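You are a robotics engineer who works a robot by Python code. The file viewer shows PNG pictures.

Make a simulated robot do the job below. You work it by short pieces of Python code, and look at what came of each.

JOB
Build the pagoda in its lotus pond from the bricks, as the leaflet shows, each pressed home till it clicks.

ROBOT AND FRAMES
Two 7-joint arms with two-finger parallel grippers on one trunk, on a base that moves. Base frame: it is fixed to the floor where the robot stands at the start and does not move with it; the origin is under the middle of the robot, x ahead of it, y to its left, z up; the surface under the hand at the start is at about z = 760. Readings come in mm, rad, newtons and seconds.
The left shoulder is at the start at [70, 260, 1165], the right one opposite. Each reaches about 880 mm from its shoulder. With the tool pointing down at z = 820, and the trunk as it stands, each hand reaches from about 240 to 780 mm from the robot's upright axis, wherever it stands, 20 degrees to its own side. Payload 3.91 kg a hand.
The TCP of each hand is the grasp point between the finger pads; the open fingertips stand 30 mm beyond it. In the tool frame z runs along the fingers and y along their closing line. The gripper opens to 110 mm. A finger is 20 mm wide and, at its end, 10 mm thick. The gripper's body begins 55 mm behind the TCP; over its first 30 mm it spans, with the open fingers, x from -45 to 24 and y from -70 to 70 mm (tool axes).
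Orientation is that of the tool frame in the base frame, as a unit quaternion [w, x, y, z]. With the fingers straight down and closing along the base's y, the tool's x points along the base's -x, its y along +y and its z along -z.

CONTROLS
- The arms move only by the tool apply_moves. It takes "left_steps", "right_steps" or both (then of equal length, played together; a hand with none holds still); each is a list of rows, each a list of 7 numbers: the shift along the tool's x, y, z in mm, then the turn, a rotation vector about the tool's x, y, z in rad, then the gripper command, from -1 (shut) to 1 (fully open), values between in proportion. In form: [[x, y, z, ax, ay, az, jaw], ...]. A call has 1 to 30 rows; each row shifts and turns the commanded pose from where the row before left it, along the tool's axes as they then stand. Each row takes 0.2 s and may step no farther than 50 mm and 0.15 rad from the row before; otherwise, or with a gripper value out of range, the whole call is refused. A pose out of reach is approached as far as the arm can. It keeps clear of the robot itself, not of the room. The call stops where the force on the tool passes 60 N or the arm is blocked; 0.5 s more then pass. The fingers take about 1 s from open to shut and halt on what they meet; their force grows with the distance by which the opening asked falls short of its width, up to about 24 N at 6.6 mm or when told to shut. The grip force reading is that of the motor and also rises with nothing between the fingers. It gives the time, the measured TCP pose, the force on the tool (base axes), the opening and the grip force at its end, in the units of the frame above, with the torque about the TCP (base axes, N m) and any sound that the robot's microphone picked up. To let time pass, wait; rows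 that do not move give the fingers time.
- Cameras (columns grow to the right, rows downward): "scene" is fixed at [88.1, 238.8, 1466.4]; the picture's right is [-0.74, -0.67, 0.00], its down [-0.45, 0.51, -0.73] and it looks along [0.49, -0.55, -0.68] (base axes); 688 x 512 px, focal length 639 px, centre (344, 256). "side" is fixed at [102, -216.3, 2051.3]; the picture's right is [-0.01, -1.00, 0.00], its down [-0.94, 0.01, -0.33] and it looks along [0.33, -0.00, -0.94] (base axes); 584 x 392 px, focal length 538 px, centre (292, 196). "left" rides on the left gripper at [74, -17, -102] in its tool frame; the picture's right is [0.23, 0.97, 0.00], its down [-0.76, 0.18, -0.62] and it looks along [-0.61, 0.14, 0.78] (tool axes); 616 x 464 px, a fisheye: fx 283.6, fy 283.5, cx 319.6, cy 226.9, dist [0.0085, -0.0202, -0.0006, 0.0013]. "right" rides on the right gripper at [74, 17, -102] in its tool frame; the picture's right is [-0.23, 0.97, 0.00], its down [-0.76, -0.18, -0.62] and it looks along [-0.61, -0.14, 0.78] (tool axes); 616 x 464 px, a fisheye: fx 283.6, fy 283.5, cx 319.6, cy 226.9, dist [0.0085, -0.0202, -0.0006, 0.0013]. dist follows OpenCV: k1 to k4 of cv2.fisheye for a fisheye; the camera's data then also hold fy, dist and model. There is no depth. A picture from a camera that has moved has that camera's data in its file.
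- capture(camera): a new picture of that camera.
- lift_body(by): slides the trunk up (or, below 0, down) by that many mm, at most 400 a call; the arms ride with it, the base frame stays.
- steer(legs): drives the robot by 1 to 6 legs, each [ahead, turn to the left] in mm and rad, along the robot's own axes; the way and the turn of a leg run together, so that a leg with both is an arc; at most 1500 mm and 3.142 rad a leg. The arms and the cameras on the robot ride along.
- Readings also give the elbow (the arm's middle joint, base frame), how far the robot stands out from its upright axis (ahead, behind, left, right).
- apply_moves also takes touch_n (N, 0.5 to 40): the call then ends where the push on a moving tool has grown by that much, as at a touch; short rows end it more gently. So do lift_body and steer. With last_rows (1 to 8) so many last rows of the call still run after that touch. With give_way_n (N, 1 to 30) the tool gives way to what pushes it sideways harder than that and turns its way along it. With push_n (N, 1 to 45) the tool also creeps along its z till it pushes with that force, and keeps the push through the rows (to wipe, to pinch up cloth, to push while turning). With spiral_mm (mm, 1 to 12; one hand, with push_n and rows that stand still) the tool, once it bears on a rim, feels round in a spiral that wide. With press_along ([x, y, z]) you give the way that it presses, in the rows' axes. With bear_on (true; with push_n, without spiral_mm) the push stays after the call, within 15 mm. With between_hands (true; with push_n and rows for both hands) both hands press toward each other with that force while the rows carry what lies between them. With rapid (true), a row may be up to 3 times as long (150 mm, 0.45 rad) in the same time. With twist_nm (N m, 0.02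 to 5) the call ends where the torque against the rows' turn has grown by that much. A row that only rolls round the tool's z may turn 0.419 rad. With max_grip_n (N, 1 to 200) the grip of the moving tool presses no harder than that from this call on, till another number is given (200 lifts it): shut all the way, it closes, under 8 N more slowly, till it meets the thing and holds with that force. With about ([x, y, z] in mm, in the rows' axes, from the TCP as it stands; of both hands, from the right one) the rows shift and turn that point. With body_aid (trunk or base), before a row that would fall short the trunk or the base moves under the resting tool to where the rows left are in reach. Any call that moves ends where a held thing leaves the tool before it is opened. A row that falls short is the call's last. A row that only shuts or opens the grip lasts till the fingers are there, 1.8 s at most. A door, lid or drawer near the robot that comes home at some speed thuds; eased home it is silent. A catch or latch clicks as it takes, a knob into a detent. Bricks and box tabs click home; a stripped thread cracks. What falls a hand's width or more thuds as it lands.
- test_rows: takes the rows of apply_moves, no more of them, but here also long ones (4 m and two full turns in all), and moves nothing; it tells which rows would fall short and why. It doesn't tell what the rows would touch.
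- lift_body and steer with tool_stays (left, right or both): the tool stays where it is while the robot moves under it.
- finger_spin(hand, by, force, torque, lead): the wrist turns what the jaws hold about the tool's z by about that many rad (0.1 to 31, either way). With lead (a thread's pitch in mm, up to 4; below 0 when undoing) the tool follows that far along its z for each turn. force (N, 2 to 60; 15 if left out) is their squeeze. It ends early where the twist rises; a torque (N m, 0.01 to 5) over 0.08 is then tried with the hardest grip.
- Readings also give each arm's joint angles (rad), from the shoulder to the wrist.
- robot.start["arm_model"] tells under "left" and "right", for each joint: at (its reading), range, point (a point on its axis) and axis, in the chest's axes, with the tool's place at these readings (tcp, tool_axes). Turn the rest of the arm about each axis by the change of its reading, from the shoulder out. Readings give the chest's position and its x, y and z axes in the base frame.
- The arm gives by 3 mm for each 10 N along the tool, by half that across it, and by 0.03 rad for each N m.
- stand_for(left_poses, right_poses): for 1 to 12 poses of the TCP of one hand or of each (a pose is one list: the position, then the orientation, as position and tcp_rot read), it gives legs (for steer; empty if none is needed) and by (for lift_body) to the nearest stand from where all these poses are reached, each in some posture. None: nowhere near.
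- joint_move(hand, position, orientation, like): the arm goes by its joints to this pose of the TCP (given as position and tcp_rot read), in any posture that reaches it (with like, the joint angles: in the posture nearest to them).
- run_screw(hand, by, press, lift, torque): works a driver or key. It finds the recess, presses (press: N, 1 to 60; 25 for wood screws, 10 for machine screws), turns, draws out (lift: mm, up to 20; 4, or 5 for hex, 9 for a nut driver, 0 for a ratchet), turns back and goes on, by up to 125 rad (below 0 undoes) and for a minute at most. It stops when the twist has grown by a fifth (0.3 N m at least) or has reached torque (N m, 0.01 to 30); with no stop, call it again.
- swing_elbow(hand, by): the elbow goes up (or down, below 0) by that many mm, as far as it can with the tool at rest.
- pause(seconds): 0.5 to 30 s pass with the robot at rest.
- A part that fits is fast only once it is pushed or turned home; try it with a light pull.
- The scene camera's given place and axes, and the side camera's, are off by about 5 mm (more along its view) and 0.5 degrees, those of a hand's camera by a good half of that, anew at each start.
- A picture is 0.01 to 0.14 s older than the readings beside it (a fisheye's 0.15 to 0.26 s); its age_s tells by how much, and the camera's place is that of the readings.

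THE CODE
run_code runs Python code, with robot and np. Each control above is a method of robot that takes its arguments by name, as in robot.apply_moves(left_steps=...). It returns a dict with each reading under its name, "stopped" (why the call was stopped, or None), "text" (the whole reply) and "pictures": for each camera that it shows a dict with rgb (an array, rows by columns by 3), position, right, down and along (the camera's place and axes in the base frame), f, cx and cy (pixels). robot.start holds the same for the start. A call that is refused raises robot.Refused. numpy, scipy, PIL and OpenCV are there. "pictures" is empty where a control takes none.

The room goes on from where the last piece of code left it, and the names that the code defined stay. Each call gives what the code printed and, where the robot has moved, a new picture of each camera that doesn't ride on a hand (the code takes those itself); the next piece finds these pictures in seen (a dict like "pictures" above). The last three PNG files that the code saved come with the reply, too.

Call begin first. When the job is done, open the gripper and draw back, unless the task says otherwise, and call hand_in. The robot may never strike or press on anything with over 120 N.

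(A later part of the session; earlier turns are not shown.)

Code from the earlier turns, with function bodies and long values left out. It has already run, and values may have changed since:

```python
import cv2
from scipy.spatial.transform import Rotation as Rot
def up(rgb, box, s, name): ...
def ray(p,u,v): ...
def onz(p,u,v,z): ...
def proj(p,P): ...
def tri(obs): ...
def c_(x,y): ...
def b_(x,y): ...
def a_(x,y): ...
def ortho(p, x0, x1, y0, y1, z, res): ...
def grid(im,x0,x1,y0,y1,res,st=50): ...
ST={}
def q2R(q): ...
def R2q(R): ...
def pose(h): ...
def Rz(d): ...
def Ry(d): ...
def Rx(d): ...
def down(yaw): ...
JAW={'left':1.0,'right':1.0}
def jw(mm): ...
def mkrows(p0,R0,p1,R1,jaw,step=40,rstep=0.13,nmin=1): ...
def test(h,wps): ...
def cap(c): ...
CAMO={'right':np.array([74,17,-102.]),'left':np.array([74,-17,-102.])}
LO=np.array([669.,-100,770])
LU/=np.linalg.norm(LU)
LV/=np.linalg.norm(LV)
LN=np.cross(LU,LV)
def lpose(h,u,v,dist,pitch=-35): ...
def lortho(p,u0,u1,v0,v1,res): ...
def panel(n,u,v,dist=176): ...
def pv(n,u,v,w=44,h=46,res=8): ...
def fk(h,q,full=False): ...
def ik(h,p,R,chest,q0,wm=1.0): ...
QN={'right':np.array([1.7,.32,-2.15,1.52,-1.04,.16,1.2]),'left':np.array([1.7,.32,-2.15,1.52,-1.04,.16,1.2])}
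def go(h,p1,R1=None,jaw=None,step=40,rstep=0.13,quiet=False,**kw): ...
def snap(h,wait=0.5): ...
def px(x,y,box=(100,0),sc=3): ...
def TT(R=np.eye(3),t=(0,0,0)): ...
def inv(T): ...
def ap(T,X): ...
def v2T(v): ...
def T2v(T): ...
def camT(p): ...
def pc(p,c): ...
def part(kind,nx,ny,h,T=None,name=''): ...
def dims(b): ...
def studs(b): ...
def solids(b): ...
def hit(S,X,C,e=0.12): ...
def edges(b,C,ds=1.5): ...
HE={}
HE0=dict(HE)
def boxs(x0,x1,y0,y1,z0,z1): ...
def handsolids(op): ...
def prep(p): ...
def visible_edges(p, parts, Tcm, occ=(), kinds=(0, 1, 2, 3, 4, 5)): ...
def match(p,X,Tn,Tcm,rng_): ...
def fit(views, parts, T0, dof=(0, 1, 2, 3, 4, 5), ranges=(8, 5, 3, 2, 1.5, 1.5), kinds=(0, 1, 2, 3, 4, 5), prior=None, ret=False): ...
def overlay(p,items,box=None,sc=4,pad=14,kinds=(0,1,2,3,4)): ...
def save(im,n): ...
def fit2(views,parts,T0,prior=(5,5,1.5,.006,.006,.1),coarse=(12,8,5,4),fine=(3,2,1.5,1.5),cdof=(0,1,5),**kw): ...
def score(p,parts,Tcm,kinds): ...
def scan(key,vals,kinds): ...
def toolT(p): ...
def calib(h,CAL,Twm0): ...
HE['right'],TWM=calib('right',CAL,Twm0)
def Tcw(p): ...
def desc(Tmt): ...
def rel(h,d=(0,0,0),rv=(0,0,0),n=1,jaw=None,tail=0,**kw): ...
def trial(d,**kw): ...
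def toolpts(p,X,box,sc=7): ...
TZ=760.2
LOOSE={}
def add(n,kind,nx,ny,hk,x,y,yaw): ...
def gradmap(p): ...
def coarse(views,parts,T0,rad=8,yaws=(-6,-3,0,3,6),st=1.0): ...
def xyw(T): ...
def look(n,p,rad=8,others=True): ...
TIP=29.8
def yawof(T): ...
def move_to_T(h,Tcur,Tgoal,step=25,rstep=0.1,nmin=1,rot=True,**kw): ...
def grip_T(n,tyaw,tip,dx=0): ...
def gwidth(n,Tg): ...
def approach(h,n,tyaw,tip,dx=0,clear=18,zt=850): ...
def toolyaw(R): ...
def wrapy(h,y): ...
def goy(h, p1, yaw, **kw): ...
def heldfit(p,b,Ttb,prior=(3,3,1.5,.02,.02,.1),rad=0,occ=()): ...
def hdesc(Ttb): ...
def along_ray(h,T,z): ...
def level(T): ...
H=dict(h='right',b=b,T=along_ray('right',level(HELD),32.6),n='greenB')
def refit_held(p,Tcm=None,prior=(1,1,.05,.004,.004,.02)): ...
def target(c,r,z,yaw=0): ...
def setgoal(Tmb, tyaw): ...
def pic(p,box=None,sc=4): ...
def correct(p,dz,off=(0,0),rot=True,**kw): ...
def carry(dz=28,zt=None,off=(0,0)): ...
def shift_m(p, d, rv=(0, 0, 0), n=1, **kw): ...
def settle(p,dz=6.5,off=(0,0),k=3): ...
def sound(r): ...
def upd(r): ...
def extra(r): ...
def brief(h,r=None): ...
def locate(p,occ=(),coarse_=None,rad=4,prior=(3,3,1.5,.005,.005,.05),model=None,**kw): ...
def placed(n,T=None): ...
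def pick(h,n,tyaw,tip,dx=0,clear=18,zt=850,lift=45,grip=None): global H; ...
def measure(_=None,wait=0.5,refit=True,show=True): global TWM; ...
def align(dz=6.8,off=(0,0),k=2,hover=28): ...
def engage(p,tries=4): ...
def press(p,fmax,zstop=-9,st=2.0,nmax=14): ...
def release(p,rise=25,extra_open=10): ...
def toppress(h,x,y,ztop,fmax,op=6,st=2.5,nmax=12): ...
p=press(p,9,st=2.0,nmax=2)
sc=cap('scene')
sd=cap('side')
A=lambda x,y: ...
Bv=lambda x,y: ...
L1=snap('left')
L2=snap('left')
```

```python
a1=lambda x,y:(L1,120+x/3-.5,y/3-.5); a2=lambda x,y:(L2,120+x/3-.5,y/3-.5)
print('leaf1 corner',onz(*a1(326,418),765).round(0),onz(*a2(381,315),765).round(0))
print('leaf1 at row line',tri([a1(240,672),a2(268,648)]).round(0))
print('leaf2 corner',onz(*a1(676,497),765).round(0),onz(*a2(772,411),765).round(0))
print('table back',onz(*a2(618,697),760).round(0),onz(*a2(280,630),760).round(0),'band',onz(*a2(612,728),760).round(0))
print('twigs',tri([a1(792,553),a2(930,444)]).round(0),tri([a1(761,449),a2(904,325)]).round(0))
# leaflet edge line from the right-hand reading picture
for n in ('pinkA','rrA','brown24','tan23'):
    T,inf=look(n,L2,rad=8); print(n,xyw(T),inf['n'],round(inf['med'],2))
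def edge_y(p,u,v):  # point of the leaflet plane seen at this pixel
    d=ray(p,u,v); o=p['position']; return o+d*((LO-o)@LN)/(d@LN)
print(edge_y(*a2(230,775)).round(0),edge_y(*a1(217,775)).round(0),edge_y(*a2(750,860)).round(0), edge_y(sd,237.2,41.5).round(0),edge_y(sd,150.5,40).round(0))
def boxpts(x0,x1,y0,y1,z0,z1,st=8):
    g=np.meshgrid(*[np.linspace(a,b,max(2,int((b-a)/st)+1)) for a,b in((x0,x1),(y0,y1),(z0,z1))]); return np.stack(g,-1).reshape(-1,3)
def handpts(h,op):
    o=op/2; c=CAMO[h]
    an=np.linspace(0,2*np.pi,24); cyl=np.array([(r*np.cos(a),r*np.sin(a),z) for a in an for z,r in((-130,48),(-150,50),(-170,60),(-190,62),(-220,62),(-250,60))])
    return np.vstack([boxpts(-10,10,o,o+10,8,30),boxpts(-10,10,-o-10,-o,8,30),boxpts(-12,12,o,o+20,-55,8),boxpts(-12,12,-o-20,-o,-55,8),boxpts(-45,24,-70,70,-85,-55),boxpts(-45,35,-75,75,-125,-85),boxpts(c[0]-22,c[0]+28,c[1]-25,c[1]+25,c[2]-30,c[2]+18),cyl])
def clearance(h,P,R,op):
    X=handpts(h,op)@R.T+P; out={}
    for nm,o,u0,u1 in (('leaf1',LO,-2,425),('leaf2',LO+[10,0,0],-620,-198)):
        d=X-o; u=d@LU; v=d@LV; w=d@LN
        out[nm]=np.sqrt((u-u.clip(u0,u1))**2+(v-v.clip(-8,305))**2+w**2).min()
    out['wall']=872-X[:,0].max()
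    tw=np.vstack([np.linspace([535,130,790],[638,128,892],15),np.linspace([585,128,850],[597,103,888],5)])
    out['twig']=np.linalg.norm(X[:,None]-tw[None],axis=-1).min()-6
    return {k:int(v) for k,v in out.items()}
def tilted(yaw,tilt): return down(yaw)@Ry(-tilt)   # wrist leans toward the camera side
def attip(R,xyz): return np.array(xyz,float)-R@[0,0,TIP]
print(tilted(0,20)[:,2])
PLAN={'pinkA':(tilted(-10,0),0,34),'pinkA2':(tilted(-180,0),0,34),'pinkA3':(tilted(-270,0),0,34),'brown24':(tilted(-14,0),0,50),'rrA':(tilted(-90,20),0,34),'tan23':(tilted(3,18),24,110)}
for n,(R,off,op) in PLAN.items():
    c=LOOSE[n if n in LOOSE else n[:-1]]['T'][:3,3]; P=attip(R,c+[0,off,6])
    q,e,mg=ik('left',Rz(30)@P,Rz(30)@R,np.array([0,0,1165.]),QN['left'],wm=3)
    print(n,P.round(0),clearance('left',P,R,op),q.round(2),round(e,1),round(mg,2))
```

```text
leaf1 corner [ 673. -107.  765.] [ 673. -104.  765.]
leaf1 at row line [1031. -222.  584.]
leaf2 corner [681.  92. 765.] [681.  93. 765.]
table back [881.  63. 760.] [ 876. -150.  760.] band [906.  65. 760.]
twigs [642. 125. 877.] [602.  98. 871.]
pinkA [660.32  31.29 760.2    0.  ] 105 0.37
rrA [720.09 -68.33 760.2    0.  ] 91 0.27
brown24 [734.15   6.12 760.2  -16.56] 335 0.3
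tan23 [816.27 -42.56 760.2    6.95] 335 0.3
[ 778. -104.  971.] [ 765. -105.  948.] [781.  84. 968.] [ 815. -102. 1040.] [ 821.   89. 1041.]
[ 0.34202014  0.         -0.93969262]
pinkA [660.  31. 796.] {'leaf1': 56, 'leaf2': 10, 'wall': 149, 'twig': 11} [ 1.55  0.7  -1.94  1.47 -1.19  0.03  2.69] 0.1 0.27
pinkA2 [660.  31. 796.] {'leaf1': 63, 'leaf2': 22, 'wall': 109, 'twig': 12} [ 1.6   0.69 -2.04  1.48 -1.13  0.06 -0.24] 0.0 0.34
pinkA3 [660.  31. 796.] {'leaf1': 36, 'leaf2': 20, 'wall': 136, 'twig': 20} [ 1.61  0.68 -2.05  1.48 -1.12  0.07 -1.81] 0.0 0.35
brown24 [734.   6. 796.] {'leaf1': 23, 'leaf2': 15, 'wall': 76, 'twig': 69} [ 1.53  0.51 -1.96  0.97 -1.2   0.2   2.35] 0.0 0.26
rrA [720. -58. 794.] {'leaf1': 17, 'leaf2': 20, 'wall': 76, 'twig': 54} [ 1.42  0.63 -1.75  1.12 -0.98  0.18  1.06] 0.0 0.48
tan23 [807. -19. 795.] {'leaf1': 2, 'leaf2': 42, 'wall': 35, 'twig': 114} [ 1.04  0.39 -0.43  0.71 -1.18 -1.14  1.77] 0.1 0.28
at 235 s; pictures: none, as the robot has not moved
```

```python
def clearance(h,P,R,op):
    X=handpts(h,op)@R.T+P; out={}
    for nm,o,u0,u1 in (('leaf1',LO+[3,0,0],2,425),('leaf2',LO+[10,0,0],-620,-188)):
        d=X-o; u=-d[:,1]; v=d@LV; w=d@LN
        out[nm]=np.sqrt((u-u.clip(u0,u1))**2+(v-v.clip(-8,312))**2+w**2).min()
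    out['wall']=882-X[:,0].max()
    tw=np.vstack([np.linspace([535,130,790],[640,125,888],15),np.linspace([590,125,845],[600,98,884],5)])
    out['twig']=np.linalg.norm(X[:,None]-tw[None],axis=-1).min()-6
    return {k:int(v) for k,v in out.items()}
c=LOOSE['tan23']['T'][:3,3]
for yw in (7,0):
  for tl in (0,4,8,12):
    R=tilted(yw,tl); P=attip(R,c+Rz(yw)@[0,25,6]); q,e,mg=ik('left',Rz(30)@P,Rz(30)@R,np.array([0,0,1165.]),QN['left'],wm=3)
    print(yw,tl,P.round(0),clearance('left',P,R,110),round(e,1),round(mg,2),q[3].round(2))
c=LOOSE['rrA']['T'][:3,3]
for yw,tl in ((-90,20),(-90,17),(-70,25),(-60,28),(-50,30)):
    R=tilted(yw,tl); P=attip(R,c+[0,0,7]); print(yw,tl,clearance('left',P,R,34))
sc=cap('scene'); P,R=pose('right'); X=handpts('right',60)@R.T+P
im=cv2.resize(sc['rgb'][0:260,350:520],None,fx=4,fy=4,interpolation=cv2.INTER_CUBIC); im0=im.copy()
for u,v in (proj(sc,X)-[350,0]+.5)*4: cv2.circle(im,(int(u),int(v)),1,(0,255,255),-1)
save(np.hstack([im0,im]),'a.png')
```

```text
7 0 [813. -18. 796.] {'leaf1': 22, 'leaf2': 35, 'wall': 6, 'twig': 142} 12.8 0.0 0.34
7 4 [811. -18. 796.] {'leaf1': 20, 'leaf2': 36, 'wall': 21, 'twig': 135} 3.2 0.0 0.34
7 8 [809. -18. 796.] {'leaf1': 14, 'leaf2': 36, 'wall': 27, 'twig': 127} 0.3 0.24 0.38
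7 12 [807. -19. 795.] {'leaf1': 7, 'leaf2': 36, 'wall': 34, 'twig': 120} 0.1 0.26 0.41
0 0 [816. -18. 796.] {'leaf1': 23, 'leaf2': 33, 'wall': 4, 'twig': 147} 14.5 0.0 0.34
0 4 [814. -18. 796.] {'leaf1': 18, 'leaf2': 31, 'wall': 19, 'twig': 142} 4.0 0.0 0.34
0 8 [812. -18. 796.] {'leaf1': 12, 'leaf2': 30, 'wall': 32, 'twig': 133} 0.3 0.23 0.39
0 12 [810. -18. 795.] {'leaf1': 9, 'leaf2': 30, 'wall': 39, 'twig': 124} 0.1 0.29 0.44
-90 20 {'leaf1': 20, 'leaf2': 13, 'wall': 86, 'twig': 50}
-90 17 {'leaf1': 15, 'leaf2': 19, 'wall': 86, 'twig': 55}
-70 25 {'leaf1': 19, 'leaf2': 37, 'wall': 94, 'twig': 35}
-60 28 {'leaf1': 15, 'leaf2': 31, 'wall': 101, 'twig': 38}
-50 30 {'leaf1': 12, 'leaf2': 37, 'wall': 110, 'twig': 39}
at 235 s; pictures: a.png
```

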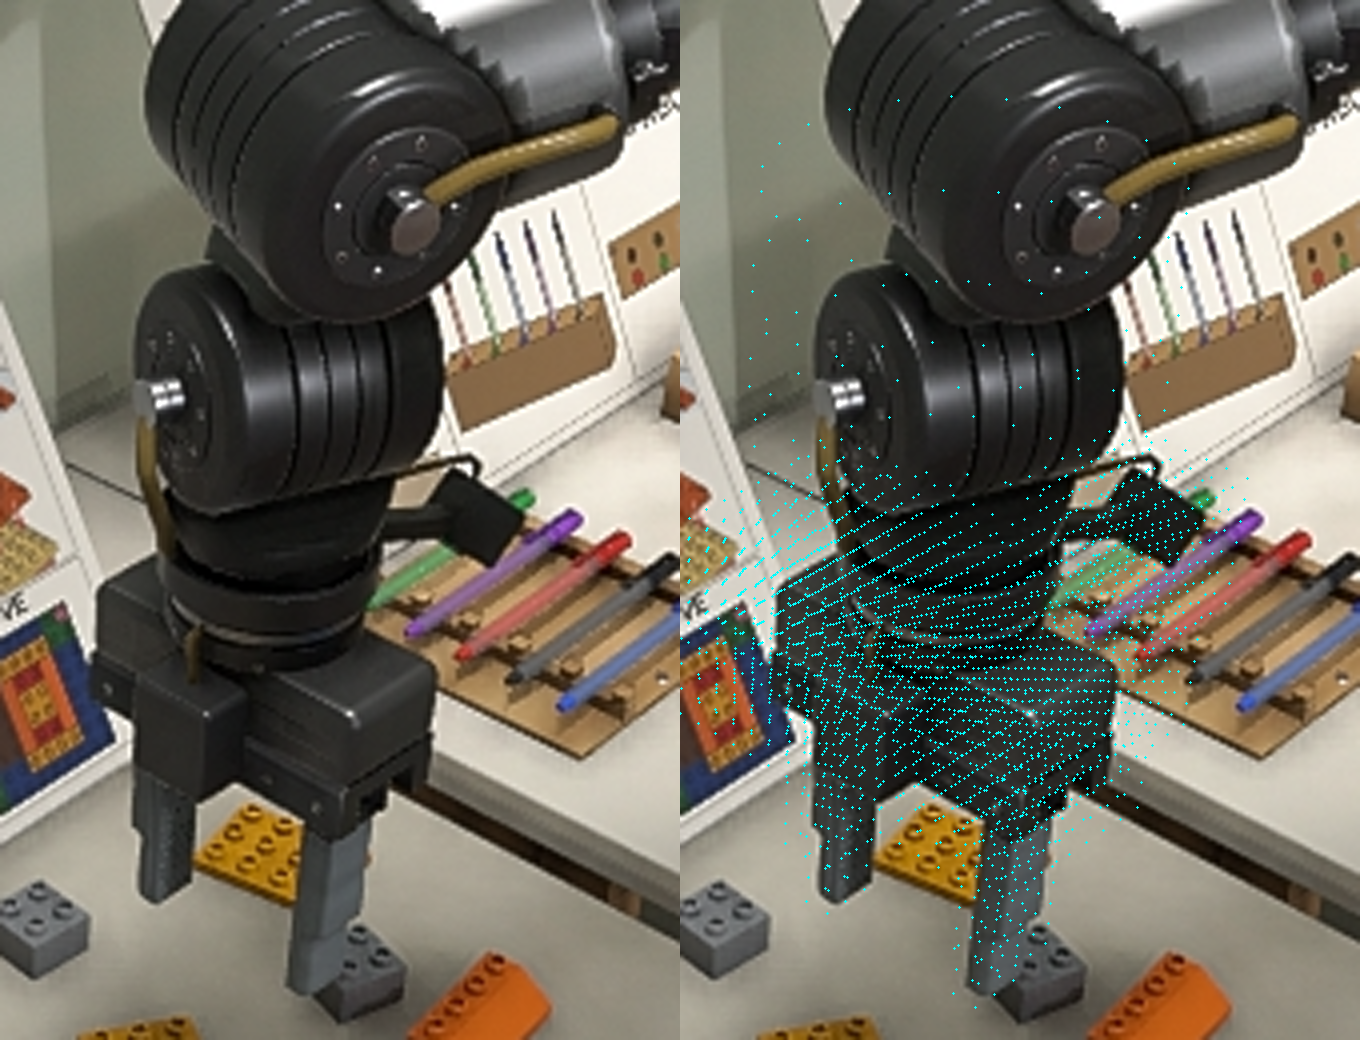

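```python
go('left',[500,220,1040],down(-10))
go('right',[470,-330,980],down(86))
r=upd(robot.steer(legs=[[0,-0.61]])); extra(r); brief('left'); brief('right'); print(ST['robot x, y, heading'],ST['chest position'],ST['stands out'])
```

```text
left t 236.7 p [ 497.9  216.6 1039.2] rpy [ 0.1 -0.3 -9.6] F [-0.7, -0.4, 0.0] T [0.04, -0.03, 0.01] open 110.0 gf 0.0
right t 237.5 p [ 466.7 -331.2  978.4] rpy [-0.1  0.1 86.2] F [0.5, -0.2, 0.2] T [0.0, 0.03, 0.04] open 59.6 gf 0.1
left t 239.7 p [ 531.9 -110.9 1039.8] rpy [  0.1  -0.3 -45.5] F [0.4, 0.2, 0.5] T [0.01, -0.03, -0.02] open 110.0 gf 0.1
right t 239.7 p [ 190.2 -540.1  979.6] rpy [-0.  -0.1 50.8] F [-0.1, 0.8, -0.4] T [-0.05, 0.04, 0.01] open 59.6 gf 0.0
[-0.2, 3.5, -0.612] [-0.6, 0.2, 1164.3] [544.0, 284.0, 490.0, 590.0]
at 240 s; pictures: scene, side
```

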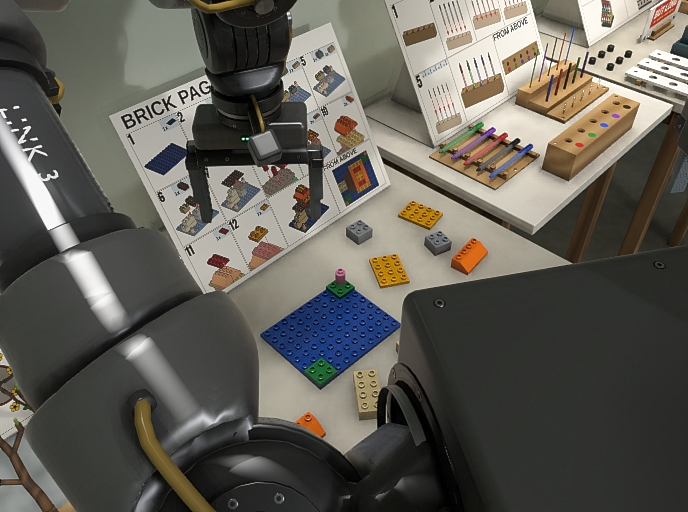

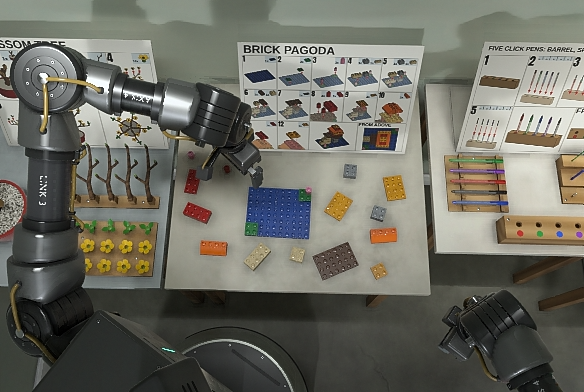

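```python
CL=[]
for P,yaw in [((530,-185,880),-10),((525,-175,845),-45),((505,-200,850),-94),((470,-190,850),-140),((470,-180,860),-184),((505,-215,845),-94)]:
    goy('left',P,yaw); CL.append(snap('left'))
HE['left']=TT(Rot.from_matrix([p['R'].T@camT(p)[:3,:3] for p in CL+[L1,L2]]).mean().as_matrix(),CAMO['left']); HE0['left']=HE['left'].copy()
for p in CL: locate(p,rad=6); print(p['inf'],xyw(camT(p)@p['Tcm']))
HE['left'],TWL=calib('left',CL,TWM); print(HE['left'].round(3),xyw(TWL)); TWM=TT(Rz(yawof(TWL)),np.r_[TWL[:2,3],TZ])
goy('left',(602,-190,845),-4); go('left',(602,-190,797),jaw=jw(34),step=15)
rel('left',(0,0,12),n=12,touch_n=2.5); p=snap('left',0.8); print(desc(locate(p)),p['inf'],ST['left_mean force'],toolT(p)[:3,3])
rel('left',(0,0,1)); p=snap('left',0.8); print(desc(locate(p)),p['inf'],ST['left_mean force'],toolT(p)[:3,3])
HE['left'][2,3]+=p['Tmt'][2,3]-TIP; print(desc(locate(p)))
rel('left',(0,0,-50),n=3)
o=p['open']/2
X=[(x,sg*y,z) for x in(-10,10) for sg in(1,-1) for y in (o,) for z in np.arange(-30,31,5)]+[(10,sg*(o+10),30) for sg in(1,-1)]
save(toolpts(p,X,(210,140,420,300),sc=5),'a.png')
```

```text
>> left hand out of reach, approached as far as the arm can: row 3 (row 3: joint 5, 7 at its end (1 is at the shoulder); short by 27.0 mm and 0.087 rad)
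(3092, 0.52) [ 500.19 -192.86  762.66   -4.15]
(2897, 0.25) [ 500.05 -192.16  761.86   -4.18]
(3346, 0.52) [ 499.8  -189.03  763.23   -4.13]
(3052, 0.28) [ 503.32 -186.51  762.14   -4.07]
(3080, 0.29) [ 506.37 -187.21  762.79   -4.18]
(2966, 0.25) [ 500.94 -188.8   763.08   -4.21]
[ 2.1344  1.7921  1.2891 -0.0031  0.0032  0.0017 -0.0624 -0.2951  2.8789 -0.0799] [0.3952 1.8891 2.3503 0.0012 0.0037 0.0045 0.3562 0.3262 3.0067 0.3309]
[[-0.06  0.01 -0.37  0.03  0.02 -0.09]
 [ 0.65  0.17 -0.47  0.01  0.   -0.02]
 [-0.7   0.86  0.55  0.13  0.4   0.07]
 [-0.21  0.13  0.11 -0.07 -0.11  0.09]
 [ 0.22 -0.37  0.02 -0.03 -0.15 -0.01]
 [ 0.03 -0.7   0.16 -0.11 -0.19 -0.03]]
[[   0.228   -0.76    -0.609   72.339]
 [   0.974    0.176    0.146  -14.42 ]
 [  -0.004   -0.626    0.78  -102.11 ]
 [   0.       0.       0.       1.   ]] [ 503.78 -190.93  763.08   -4.11]
left t 258.1 p [ 600.7 -189.7  799.2] rpy [-0.1 -0.2 -5.3] F [0.3, -0.2, 0.3] T [0.0, -0.01, 0.01] open 34.3 gf 0.0
   >> stopped in row 10 (left hand): touch
[99.21  7.44 28.35 -0.69 -0.29 -1.21] (1517, 0.48) [-0.29, -0.27, 0.77] [ 604.3629769  -189.97019769  790.30085402]
[99.12  8.53 28.45  0.32 -0.15 -1.01] (1530, 0.46) [-0.26, -0.35, 0.33] [ 604.42067658 -189.97455508  790.30617872]
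[98.92  8.07 28.47 -0.21  0.05 -0.95]
at 263 s; pictures: scene, side, a.png
```

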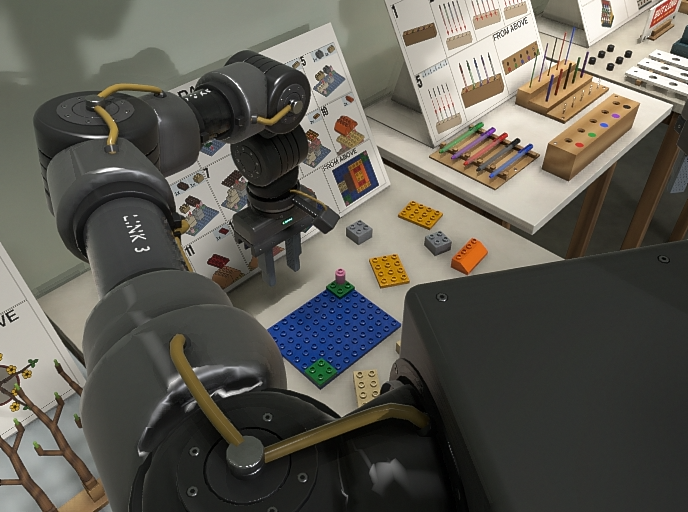

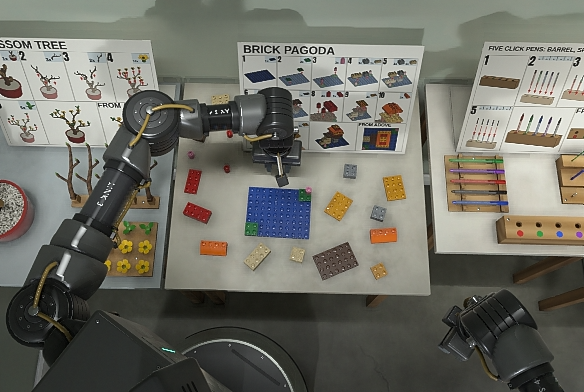

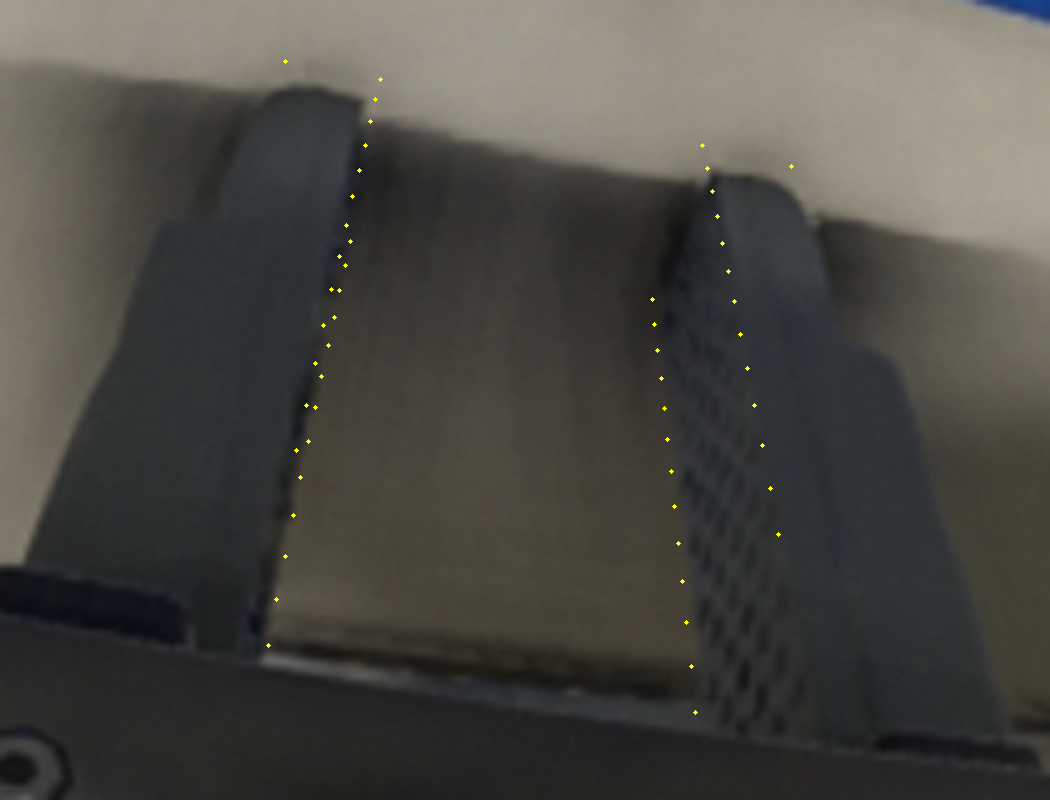

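```python
PTL=p
HE['left']=TT(HE['left'][:3,:3],[72.3,-14.4,-99.2])
def chk():
    for q in CL+[PTL]: locate(q,rad=5); print(q['inf'],xyw(toolT(q)@HE['left']@q['Tcm']))
chk()
Hl,TWL=calib('left',CL,TWM); HE['left']=Hl; HE['left'][2,3]+=TZ-TWL[2,3]; HE['left'][2,3]=HE['left'][2,3]
print(HE['left'].round(3),xyw(TWL))
```

```text
(3121, 0.5) [ 503.77 -190.77  759.93   -4.22]
(2923, 0.25) [ 504.18 -191.49  759.72   -4.14]
(3102, 0.25) [ 503.2  -190.91  761.25   -4.09]
(3036, 0.28) [ 503.9  -190.49  760.34   -4.03]
(3081, 0.29) [ 503.74 -191.28  760.3    -4.13]
(2995, 0.25) [ 504.35 -190.76  760.45   -4.15]
(1628, 0.25) [ 504.67 -190.81  760.5    -4.08]
[ 1.9459  1.2517  1.1512 -0.0056  0.0038  0.0028  0.097  -0.0117  2.9439 -0.0464] [0.3967 1.8892 2.3527 0.0012 0.0037 0.0045 0.3562 0.3264 3.0088 0.331 ]
[[-0.05 -0.23 -0.42  0.02  0.03 -0.09]
 [ 0.38  0.32 -0.57  0.07  0.08 -0.01]
 [-0.01  0.61  0.93 -0.06 -0.04  0.04]
 [-0.33  0.27  0.05 -0.03 -0.    0.1 ]
 [ 0.12 -0.34 -0.06  0.   -0.04 -0.  ]
 [-0.17 -0.55  0.08 -0.07 -0.09 -0.02]]
[[   0.228   -0.758   -0.611   72.791]
 [   0.974    0.174    0.147  -14.719]
 [  -0.005   -0.628    0.778 -104.825]
 [   0.       0.       0.       1.   ]] [ 503.88 -190.95  763.14   -4.16]
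at 263 s; pictures: none, as the robot has not moved
```

```python
HE['left'][2,3]=-99.0
TWM=TT(Rz(-4.12),(503.9,-191.0,TZ))
print(desc(locate(PTL)),PTL['inf'])
HE['left'][2,3]+=TIP-PTL['Tmt'][2,3]; print(desc(locate(PTL)),HE['left'][:3,3])
chk()
goy('left',(600,-60,920),-150); goy('left',(640,20,930),-270); brief('left'); print(ST['left_joint angles'],ST['left_elbow'])
p=snap('left'); T,inf=look('pinkA',p,6); print(xyw(T),inf['med'])
save(overlay(p,[([LOOSE['pinkA']['b']],Tcw(p)@T,(0,255,255))],box=(60,0,560,300),sc=2.5),'a.png')
```

```text
[99.64  8.15 30.01 -0.28 -0.36 -1.12] (1628, 0.25)
[99.64  8.15 29.8  -0.28 -0.35 -1.12] [ 72.79123603 -14.71894083 -99.21215017]
(3122, 0.5) [ 503.99 -190.69  760.07   -4.26]
(2928, 0.24) [ 504.08 -191.45  759.87   -4.18]
(3104, 0.25) [ 503.18 -190.84  761.43   -4.12]
(3040, 0.28) [ 503.93 -190.43  760.53   -4.06]
(3081, 0.29) [ 503.79 -191.29  760.45   -4.16]
(2997, 0.25) [ 504.33 -190.68  760.6    -4.18]
(1628, 0.25) [ 504.46 -190.87  760.48   -4.12]
left t 271.9 p [639.6  20.1 931.7] rpy [ 0.   0.  90.2] F [0.5, -0.2, 0.6] T [0.0, 0.01, 0.02] open 34.1 gf 0.0
[2.051, 0.808, -2.262, 1.812, -1.173, 0.237, -1.585] [564.0, 231.8, 1277.5]
[662.1   35.18 760.2    0.  ] 0.20235104051609348
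at 272 s; pictures: scene, side, a.png
```

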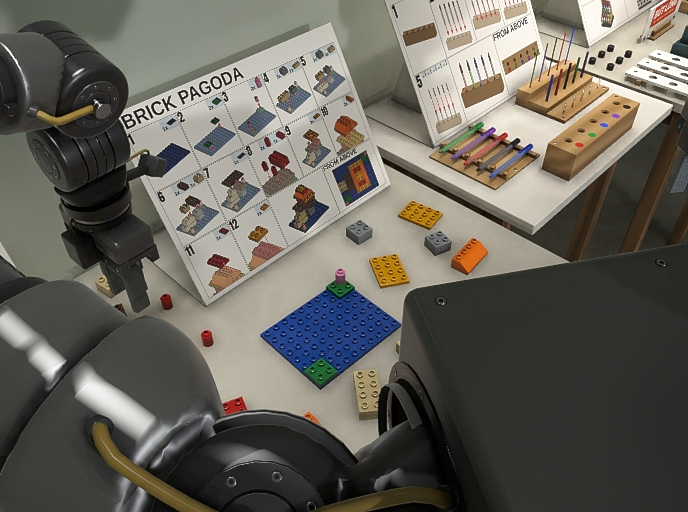

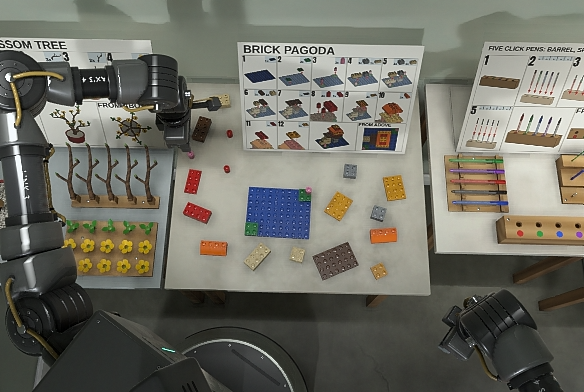

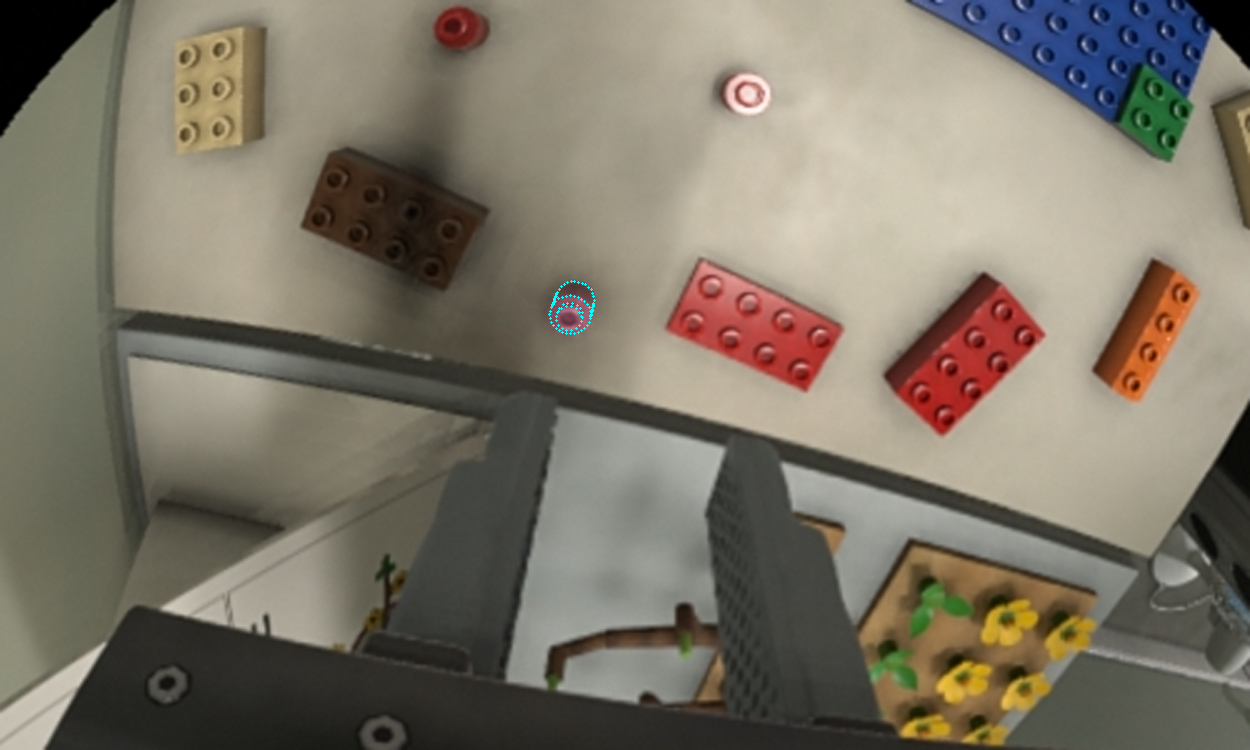

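```python
pick('left','pinkA',90,6.5,clear=16); save(H['pic'],'b.png')
setgoal(target(0,0,12.8),90)
p=align(); save(pic(p,box=(200,60,450,260),sc=5),'a.png')
```

```text
pinkA seen [662.7   35.19 760.2    0.  ] 91 0.41
pinkA seen [662.39  36.22 760.2    0.  ] 95 0.44
err [-0.13  0.53  0.25] [-0.02 -0.05  0.31]
   >> stopped in row 9 (left hand): touch
touch 0.29 [ 2.48  2.36 29.   -0.03 -0.02  0.22] 0.45
up [ 0.75 -0.83 35.38 -0.02 -0.05  0.22] 0.39 rise by fit 6.38 by reading 7.13
lifted [-0.   -0.52 36.47  0.36 -0.07  0.22] 0.18 open 14.3
held [-0.08 -0.41 36.6   0.01 -0.    0.22] 0.17
err [ 0.14  1.88 28.43 -0.42  0.04  0.2 ] held [-0.03 -0.47  0.22] plate [ 505.8 -191.7  760.    -4.3] (1822, 0.24) F [-0.11, 0.13, 0.21]
err [ 0.    0.31  5.   -0.06 -0.31 -0.3 ] held [-0.01 -0.34  0.22] plate [ 505.  -191.4  759.8   -4.2] (1738, 0.26) F [0.3, -0.18, 0.03]
err [ 0.73 -1.39  7.72  0.25  0.   -0.31] held [-0.02 -0.37  0.22] plate [ 504.8 -190.5  759.9   -4.2] (1802, 0.26) F [-0.1, -0.05, 0.1]
err [-0.25 -0.91  7.66 -0.08  0.38 -0.34] held [-0.01 -0.37  0.22] plate [ 504.9 -191.   759.2   -4.2] (1798, 0.26) F [0.07, 0.42, -0.07]
mean err [-0.08 -0.3   0.29]
at 291 s; pictures: scene, side, b.png, a.png
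```

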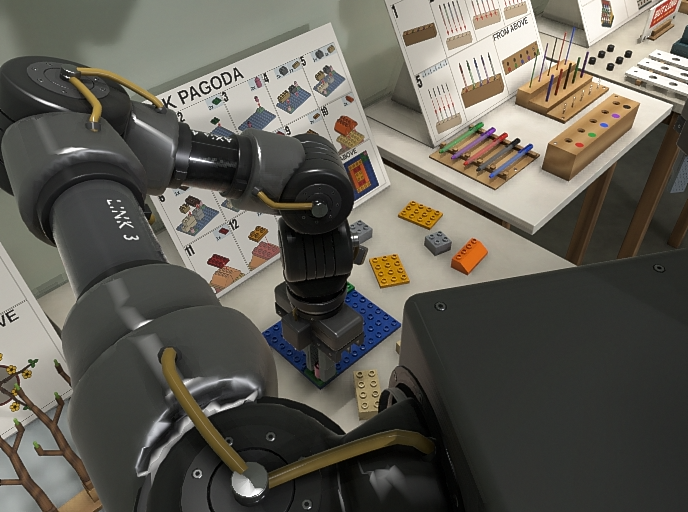

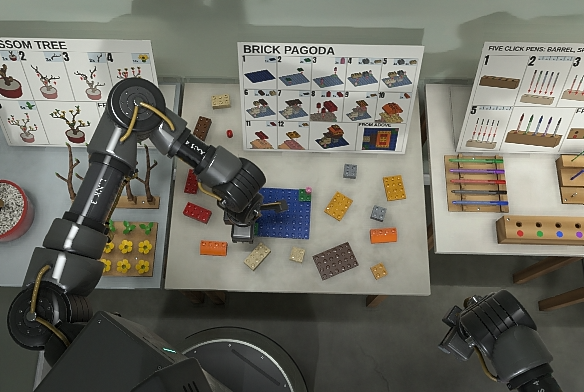

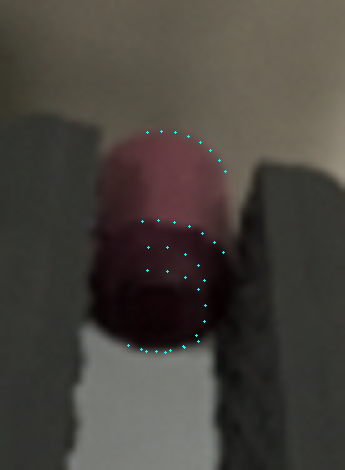

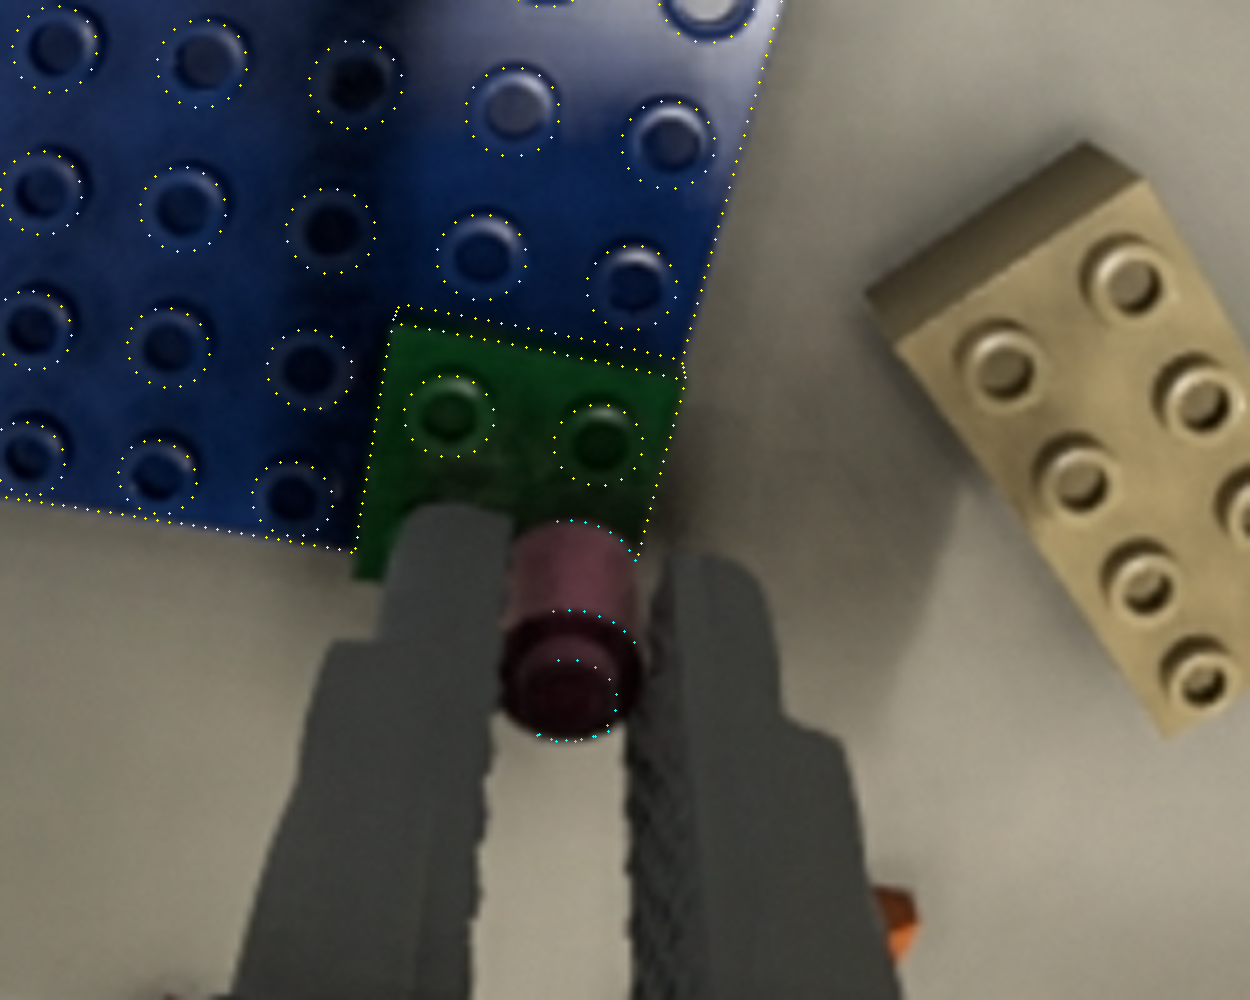

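```python
def align(dz=7.0,off=(0,0),k=3,hover=28):
    carry(hover,off=off); p=measure(); correct(p,dz+4,off); p=measure(); correct(p,dz+.5,off); p=measure(); return settle(p,dz,off,k-1)
def engage(p,tries=4):
    h=H['h']; c=p.get('c',np.zeros(3))
    shift_m(p,(-c[0],-c[1],-c[2]))
    for k in range(tries):
        shift_m(p,(0,0,-7),n=7,touch_n=2.5); p=measure(wait=0.8); E=p['E']; lat=np.hypot(E[0],E[1])
        if (lat<0.6 and E[2]<4.4) or (lat<0.9 and E[2]<3.3): return p
        shift_m(p,(-0.6*E[0],-0.6*E[1],-0.4)); p=measure(wait=0.8); E=p['E']
        if np.hypot(E[0],E[1])<0.8 and E[2]<4.2: return p
        shift_m(p,(-0.5*E[0],-0.5*E[1],2.5))
    raise RuntimeError('not engaged')
p=engage(p); p=press(p,14,st=1.5); print(p['click'])
save(pic(p,box=(200,60,450,260),sc=5),'a.png')
```

```text
>> stopped in row 5 (left hand): touch
err [-0.69 -0.74  4.43 -0.09  0.41 -0.3 ] held [-0.   -0.3   0.22] plate [ 504.7 -190.8  759.8   -4.2] (1770, 0.26) F [-0.44, 0.04, 0.26]
err [ 0.05  0.23  4.25 -0.11  0.41 -0.28] held [-0.01 -0.34  0.22] plate [ 505.6 -191.1  760.3   -4.3] (1767, 0.25) F [-0.09, 0.06, 0.07]
   >> stopped in row 7 (left hand): touch
err [-0.25  0.    2.8  -0.13  0.38 -0.06] held [-0.   -0.29  0.22] plate [ 504.9 -190.5  759.2   -4.5] (1755, 0.25) F [-0.14, -0.44, 0.15]
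err [-0.27 -0.01  2.79 -0.08  0.36 -0.02] held [-0.   -0.28  0.22] plate [ 504.8 -190.6  759.2   -4.5] (1753, 0.26) F [-0.13, 0.34, 3.28]
err [-0.25 -0.01  0.79 -0.11  0.38 -0.03] held [ 0.   -0.28  0.22] plate [ 504.8 -190.8  760.2   -4.5] (1762, 0.26) F [-0.42, 0.72, 3.38]
   **  heard: click
err [-0.29 -0.01  0.16 -0.15  0.39 -0.15] held [-0.   -0.28  0.22] plate [ 504.7 -190.7  760.    -4.4] (1793, 0.27) F [-0.68, 0.51, 3.79]
True
at 302 s; pictures: scene, side, a.png
```

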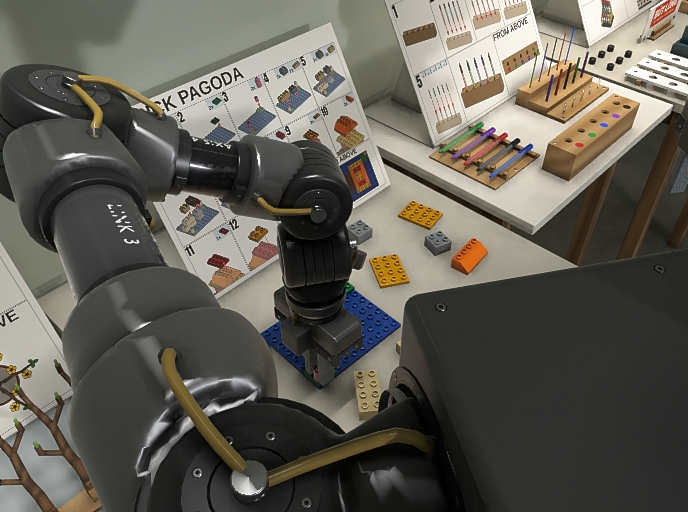

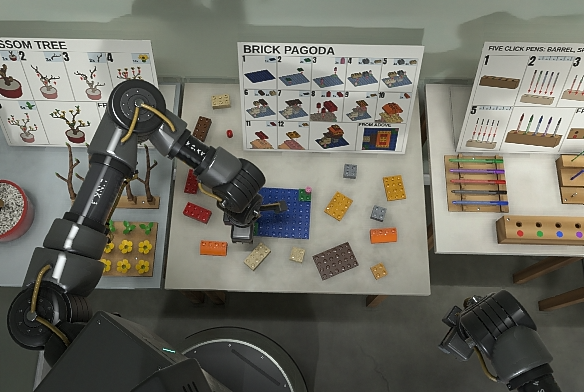

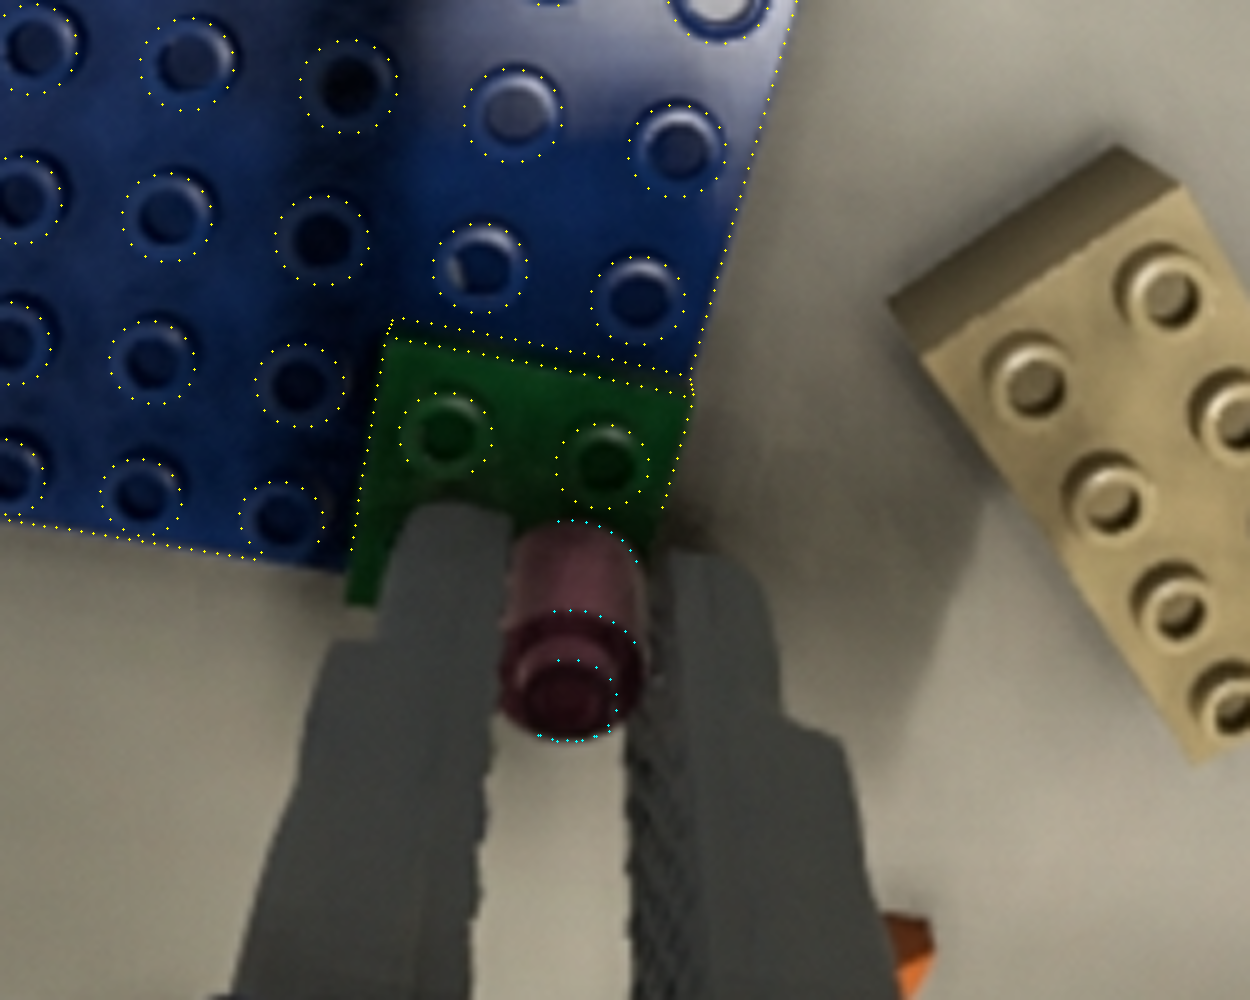

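```python
def handpts(h,op):
    o=op/2; c=CAMO[h]; w=max(60,o+16)
    an=np.linspace(0,2*np.pi,24); cyl=np.array([(r*np.cos(a),r*np.sin(a),z) for a in an for z,r in((-110,40),(-130,42),(-150,46),(-170,55),(-190,58),(-220,58),(-250,60))])
    return np.vstack([boxpts(-10,10,o,o+10,8,30),boxpts(-10,10,-o-10,-o,8,30),boxpts(-12,12,o,o+18,-55,8),boxpts(-12,12,-o-18,-o,-55,8),boxpts(-25,25,-w,w,-105,-55),boxpts(-46,-25,-25,25,-105,-55),boxpts(c[0]-20,c[0]+28,c[1]-22,c[1]+22,c[2]-32,c[2]+12),cyl])
def pathclear(h,P1,R1,op=None):
    P0,R0=pose(h); op=op or (JAW[h]+1)*55; rv=cv2.Rodrigues(R0.T@R1)[0].ravel(); m={}
    for a in np.linspace(0,1,12):
        c=clearance(h,P0+(np.array(P1)-P0)*a,R0@cv2.Rodrigues(rv*a)[0],op)
        for k,v in c.items(): m[k]=min(m.get(k,999),v)
    return m
def sgo(h,P1,R1,mn=8,**kw):
    m=pathclear(h,P1,R1); print('clear',m); assert min(m.values())>=mn
    return go(h,P1,R1,**kw)
p=press(p,7,st=1.5,nmax=1)
release(p,rise=45); placed('pinkA')
goy('left',(560,-60,870),-130); JAW['left']=jw(50); goy('left',(625,-10,870),-16.5)
sgo('left',(734,3,850),down(-16.5),step=20)
p=snap('left'); T,inf=look('brown24',p,6); print(xyw(T),inf['med'])
print(clearance('left',np.r_[T[:2,3],790],down(yawof(T)),50))
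up(p['rgb'],(0,0,616,330),2,'a.png')
```

```text
err [-0.29  0.02  0.1  -0.14  0.33 -0.15] held [-0.01 -0.29  0.22] plate [ 504.9 -190.8  760.2   -4.4] (1774, 0.27) F [-0.53, 1.0, 5.09]
clear {'leaf1': 40, 'leaf2': 27, 'wall': 88, 'twig': 58}
left t 316.6 p [732.3   2.8 849.3] rpy [  0.1   0.1 -16.9] F [-0.3, 0.4, 0.9] T [-0.03, 0.02, 0.0] open 50.6 gf 0.1
[733.98  10.57 760.2  -16.9 ] 0.2600249812120965
{'leaf1': 47, 'leaf2': 12, 'wall': 88, 'twig': 59}
at 317 s; pictures: scene, side, a.png
```

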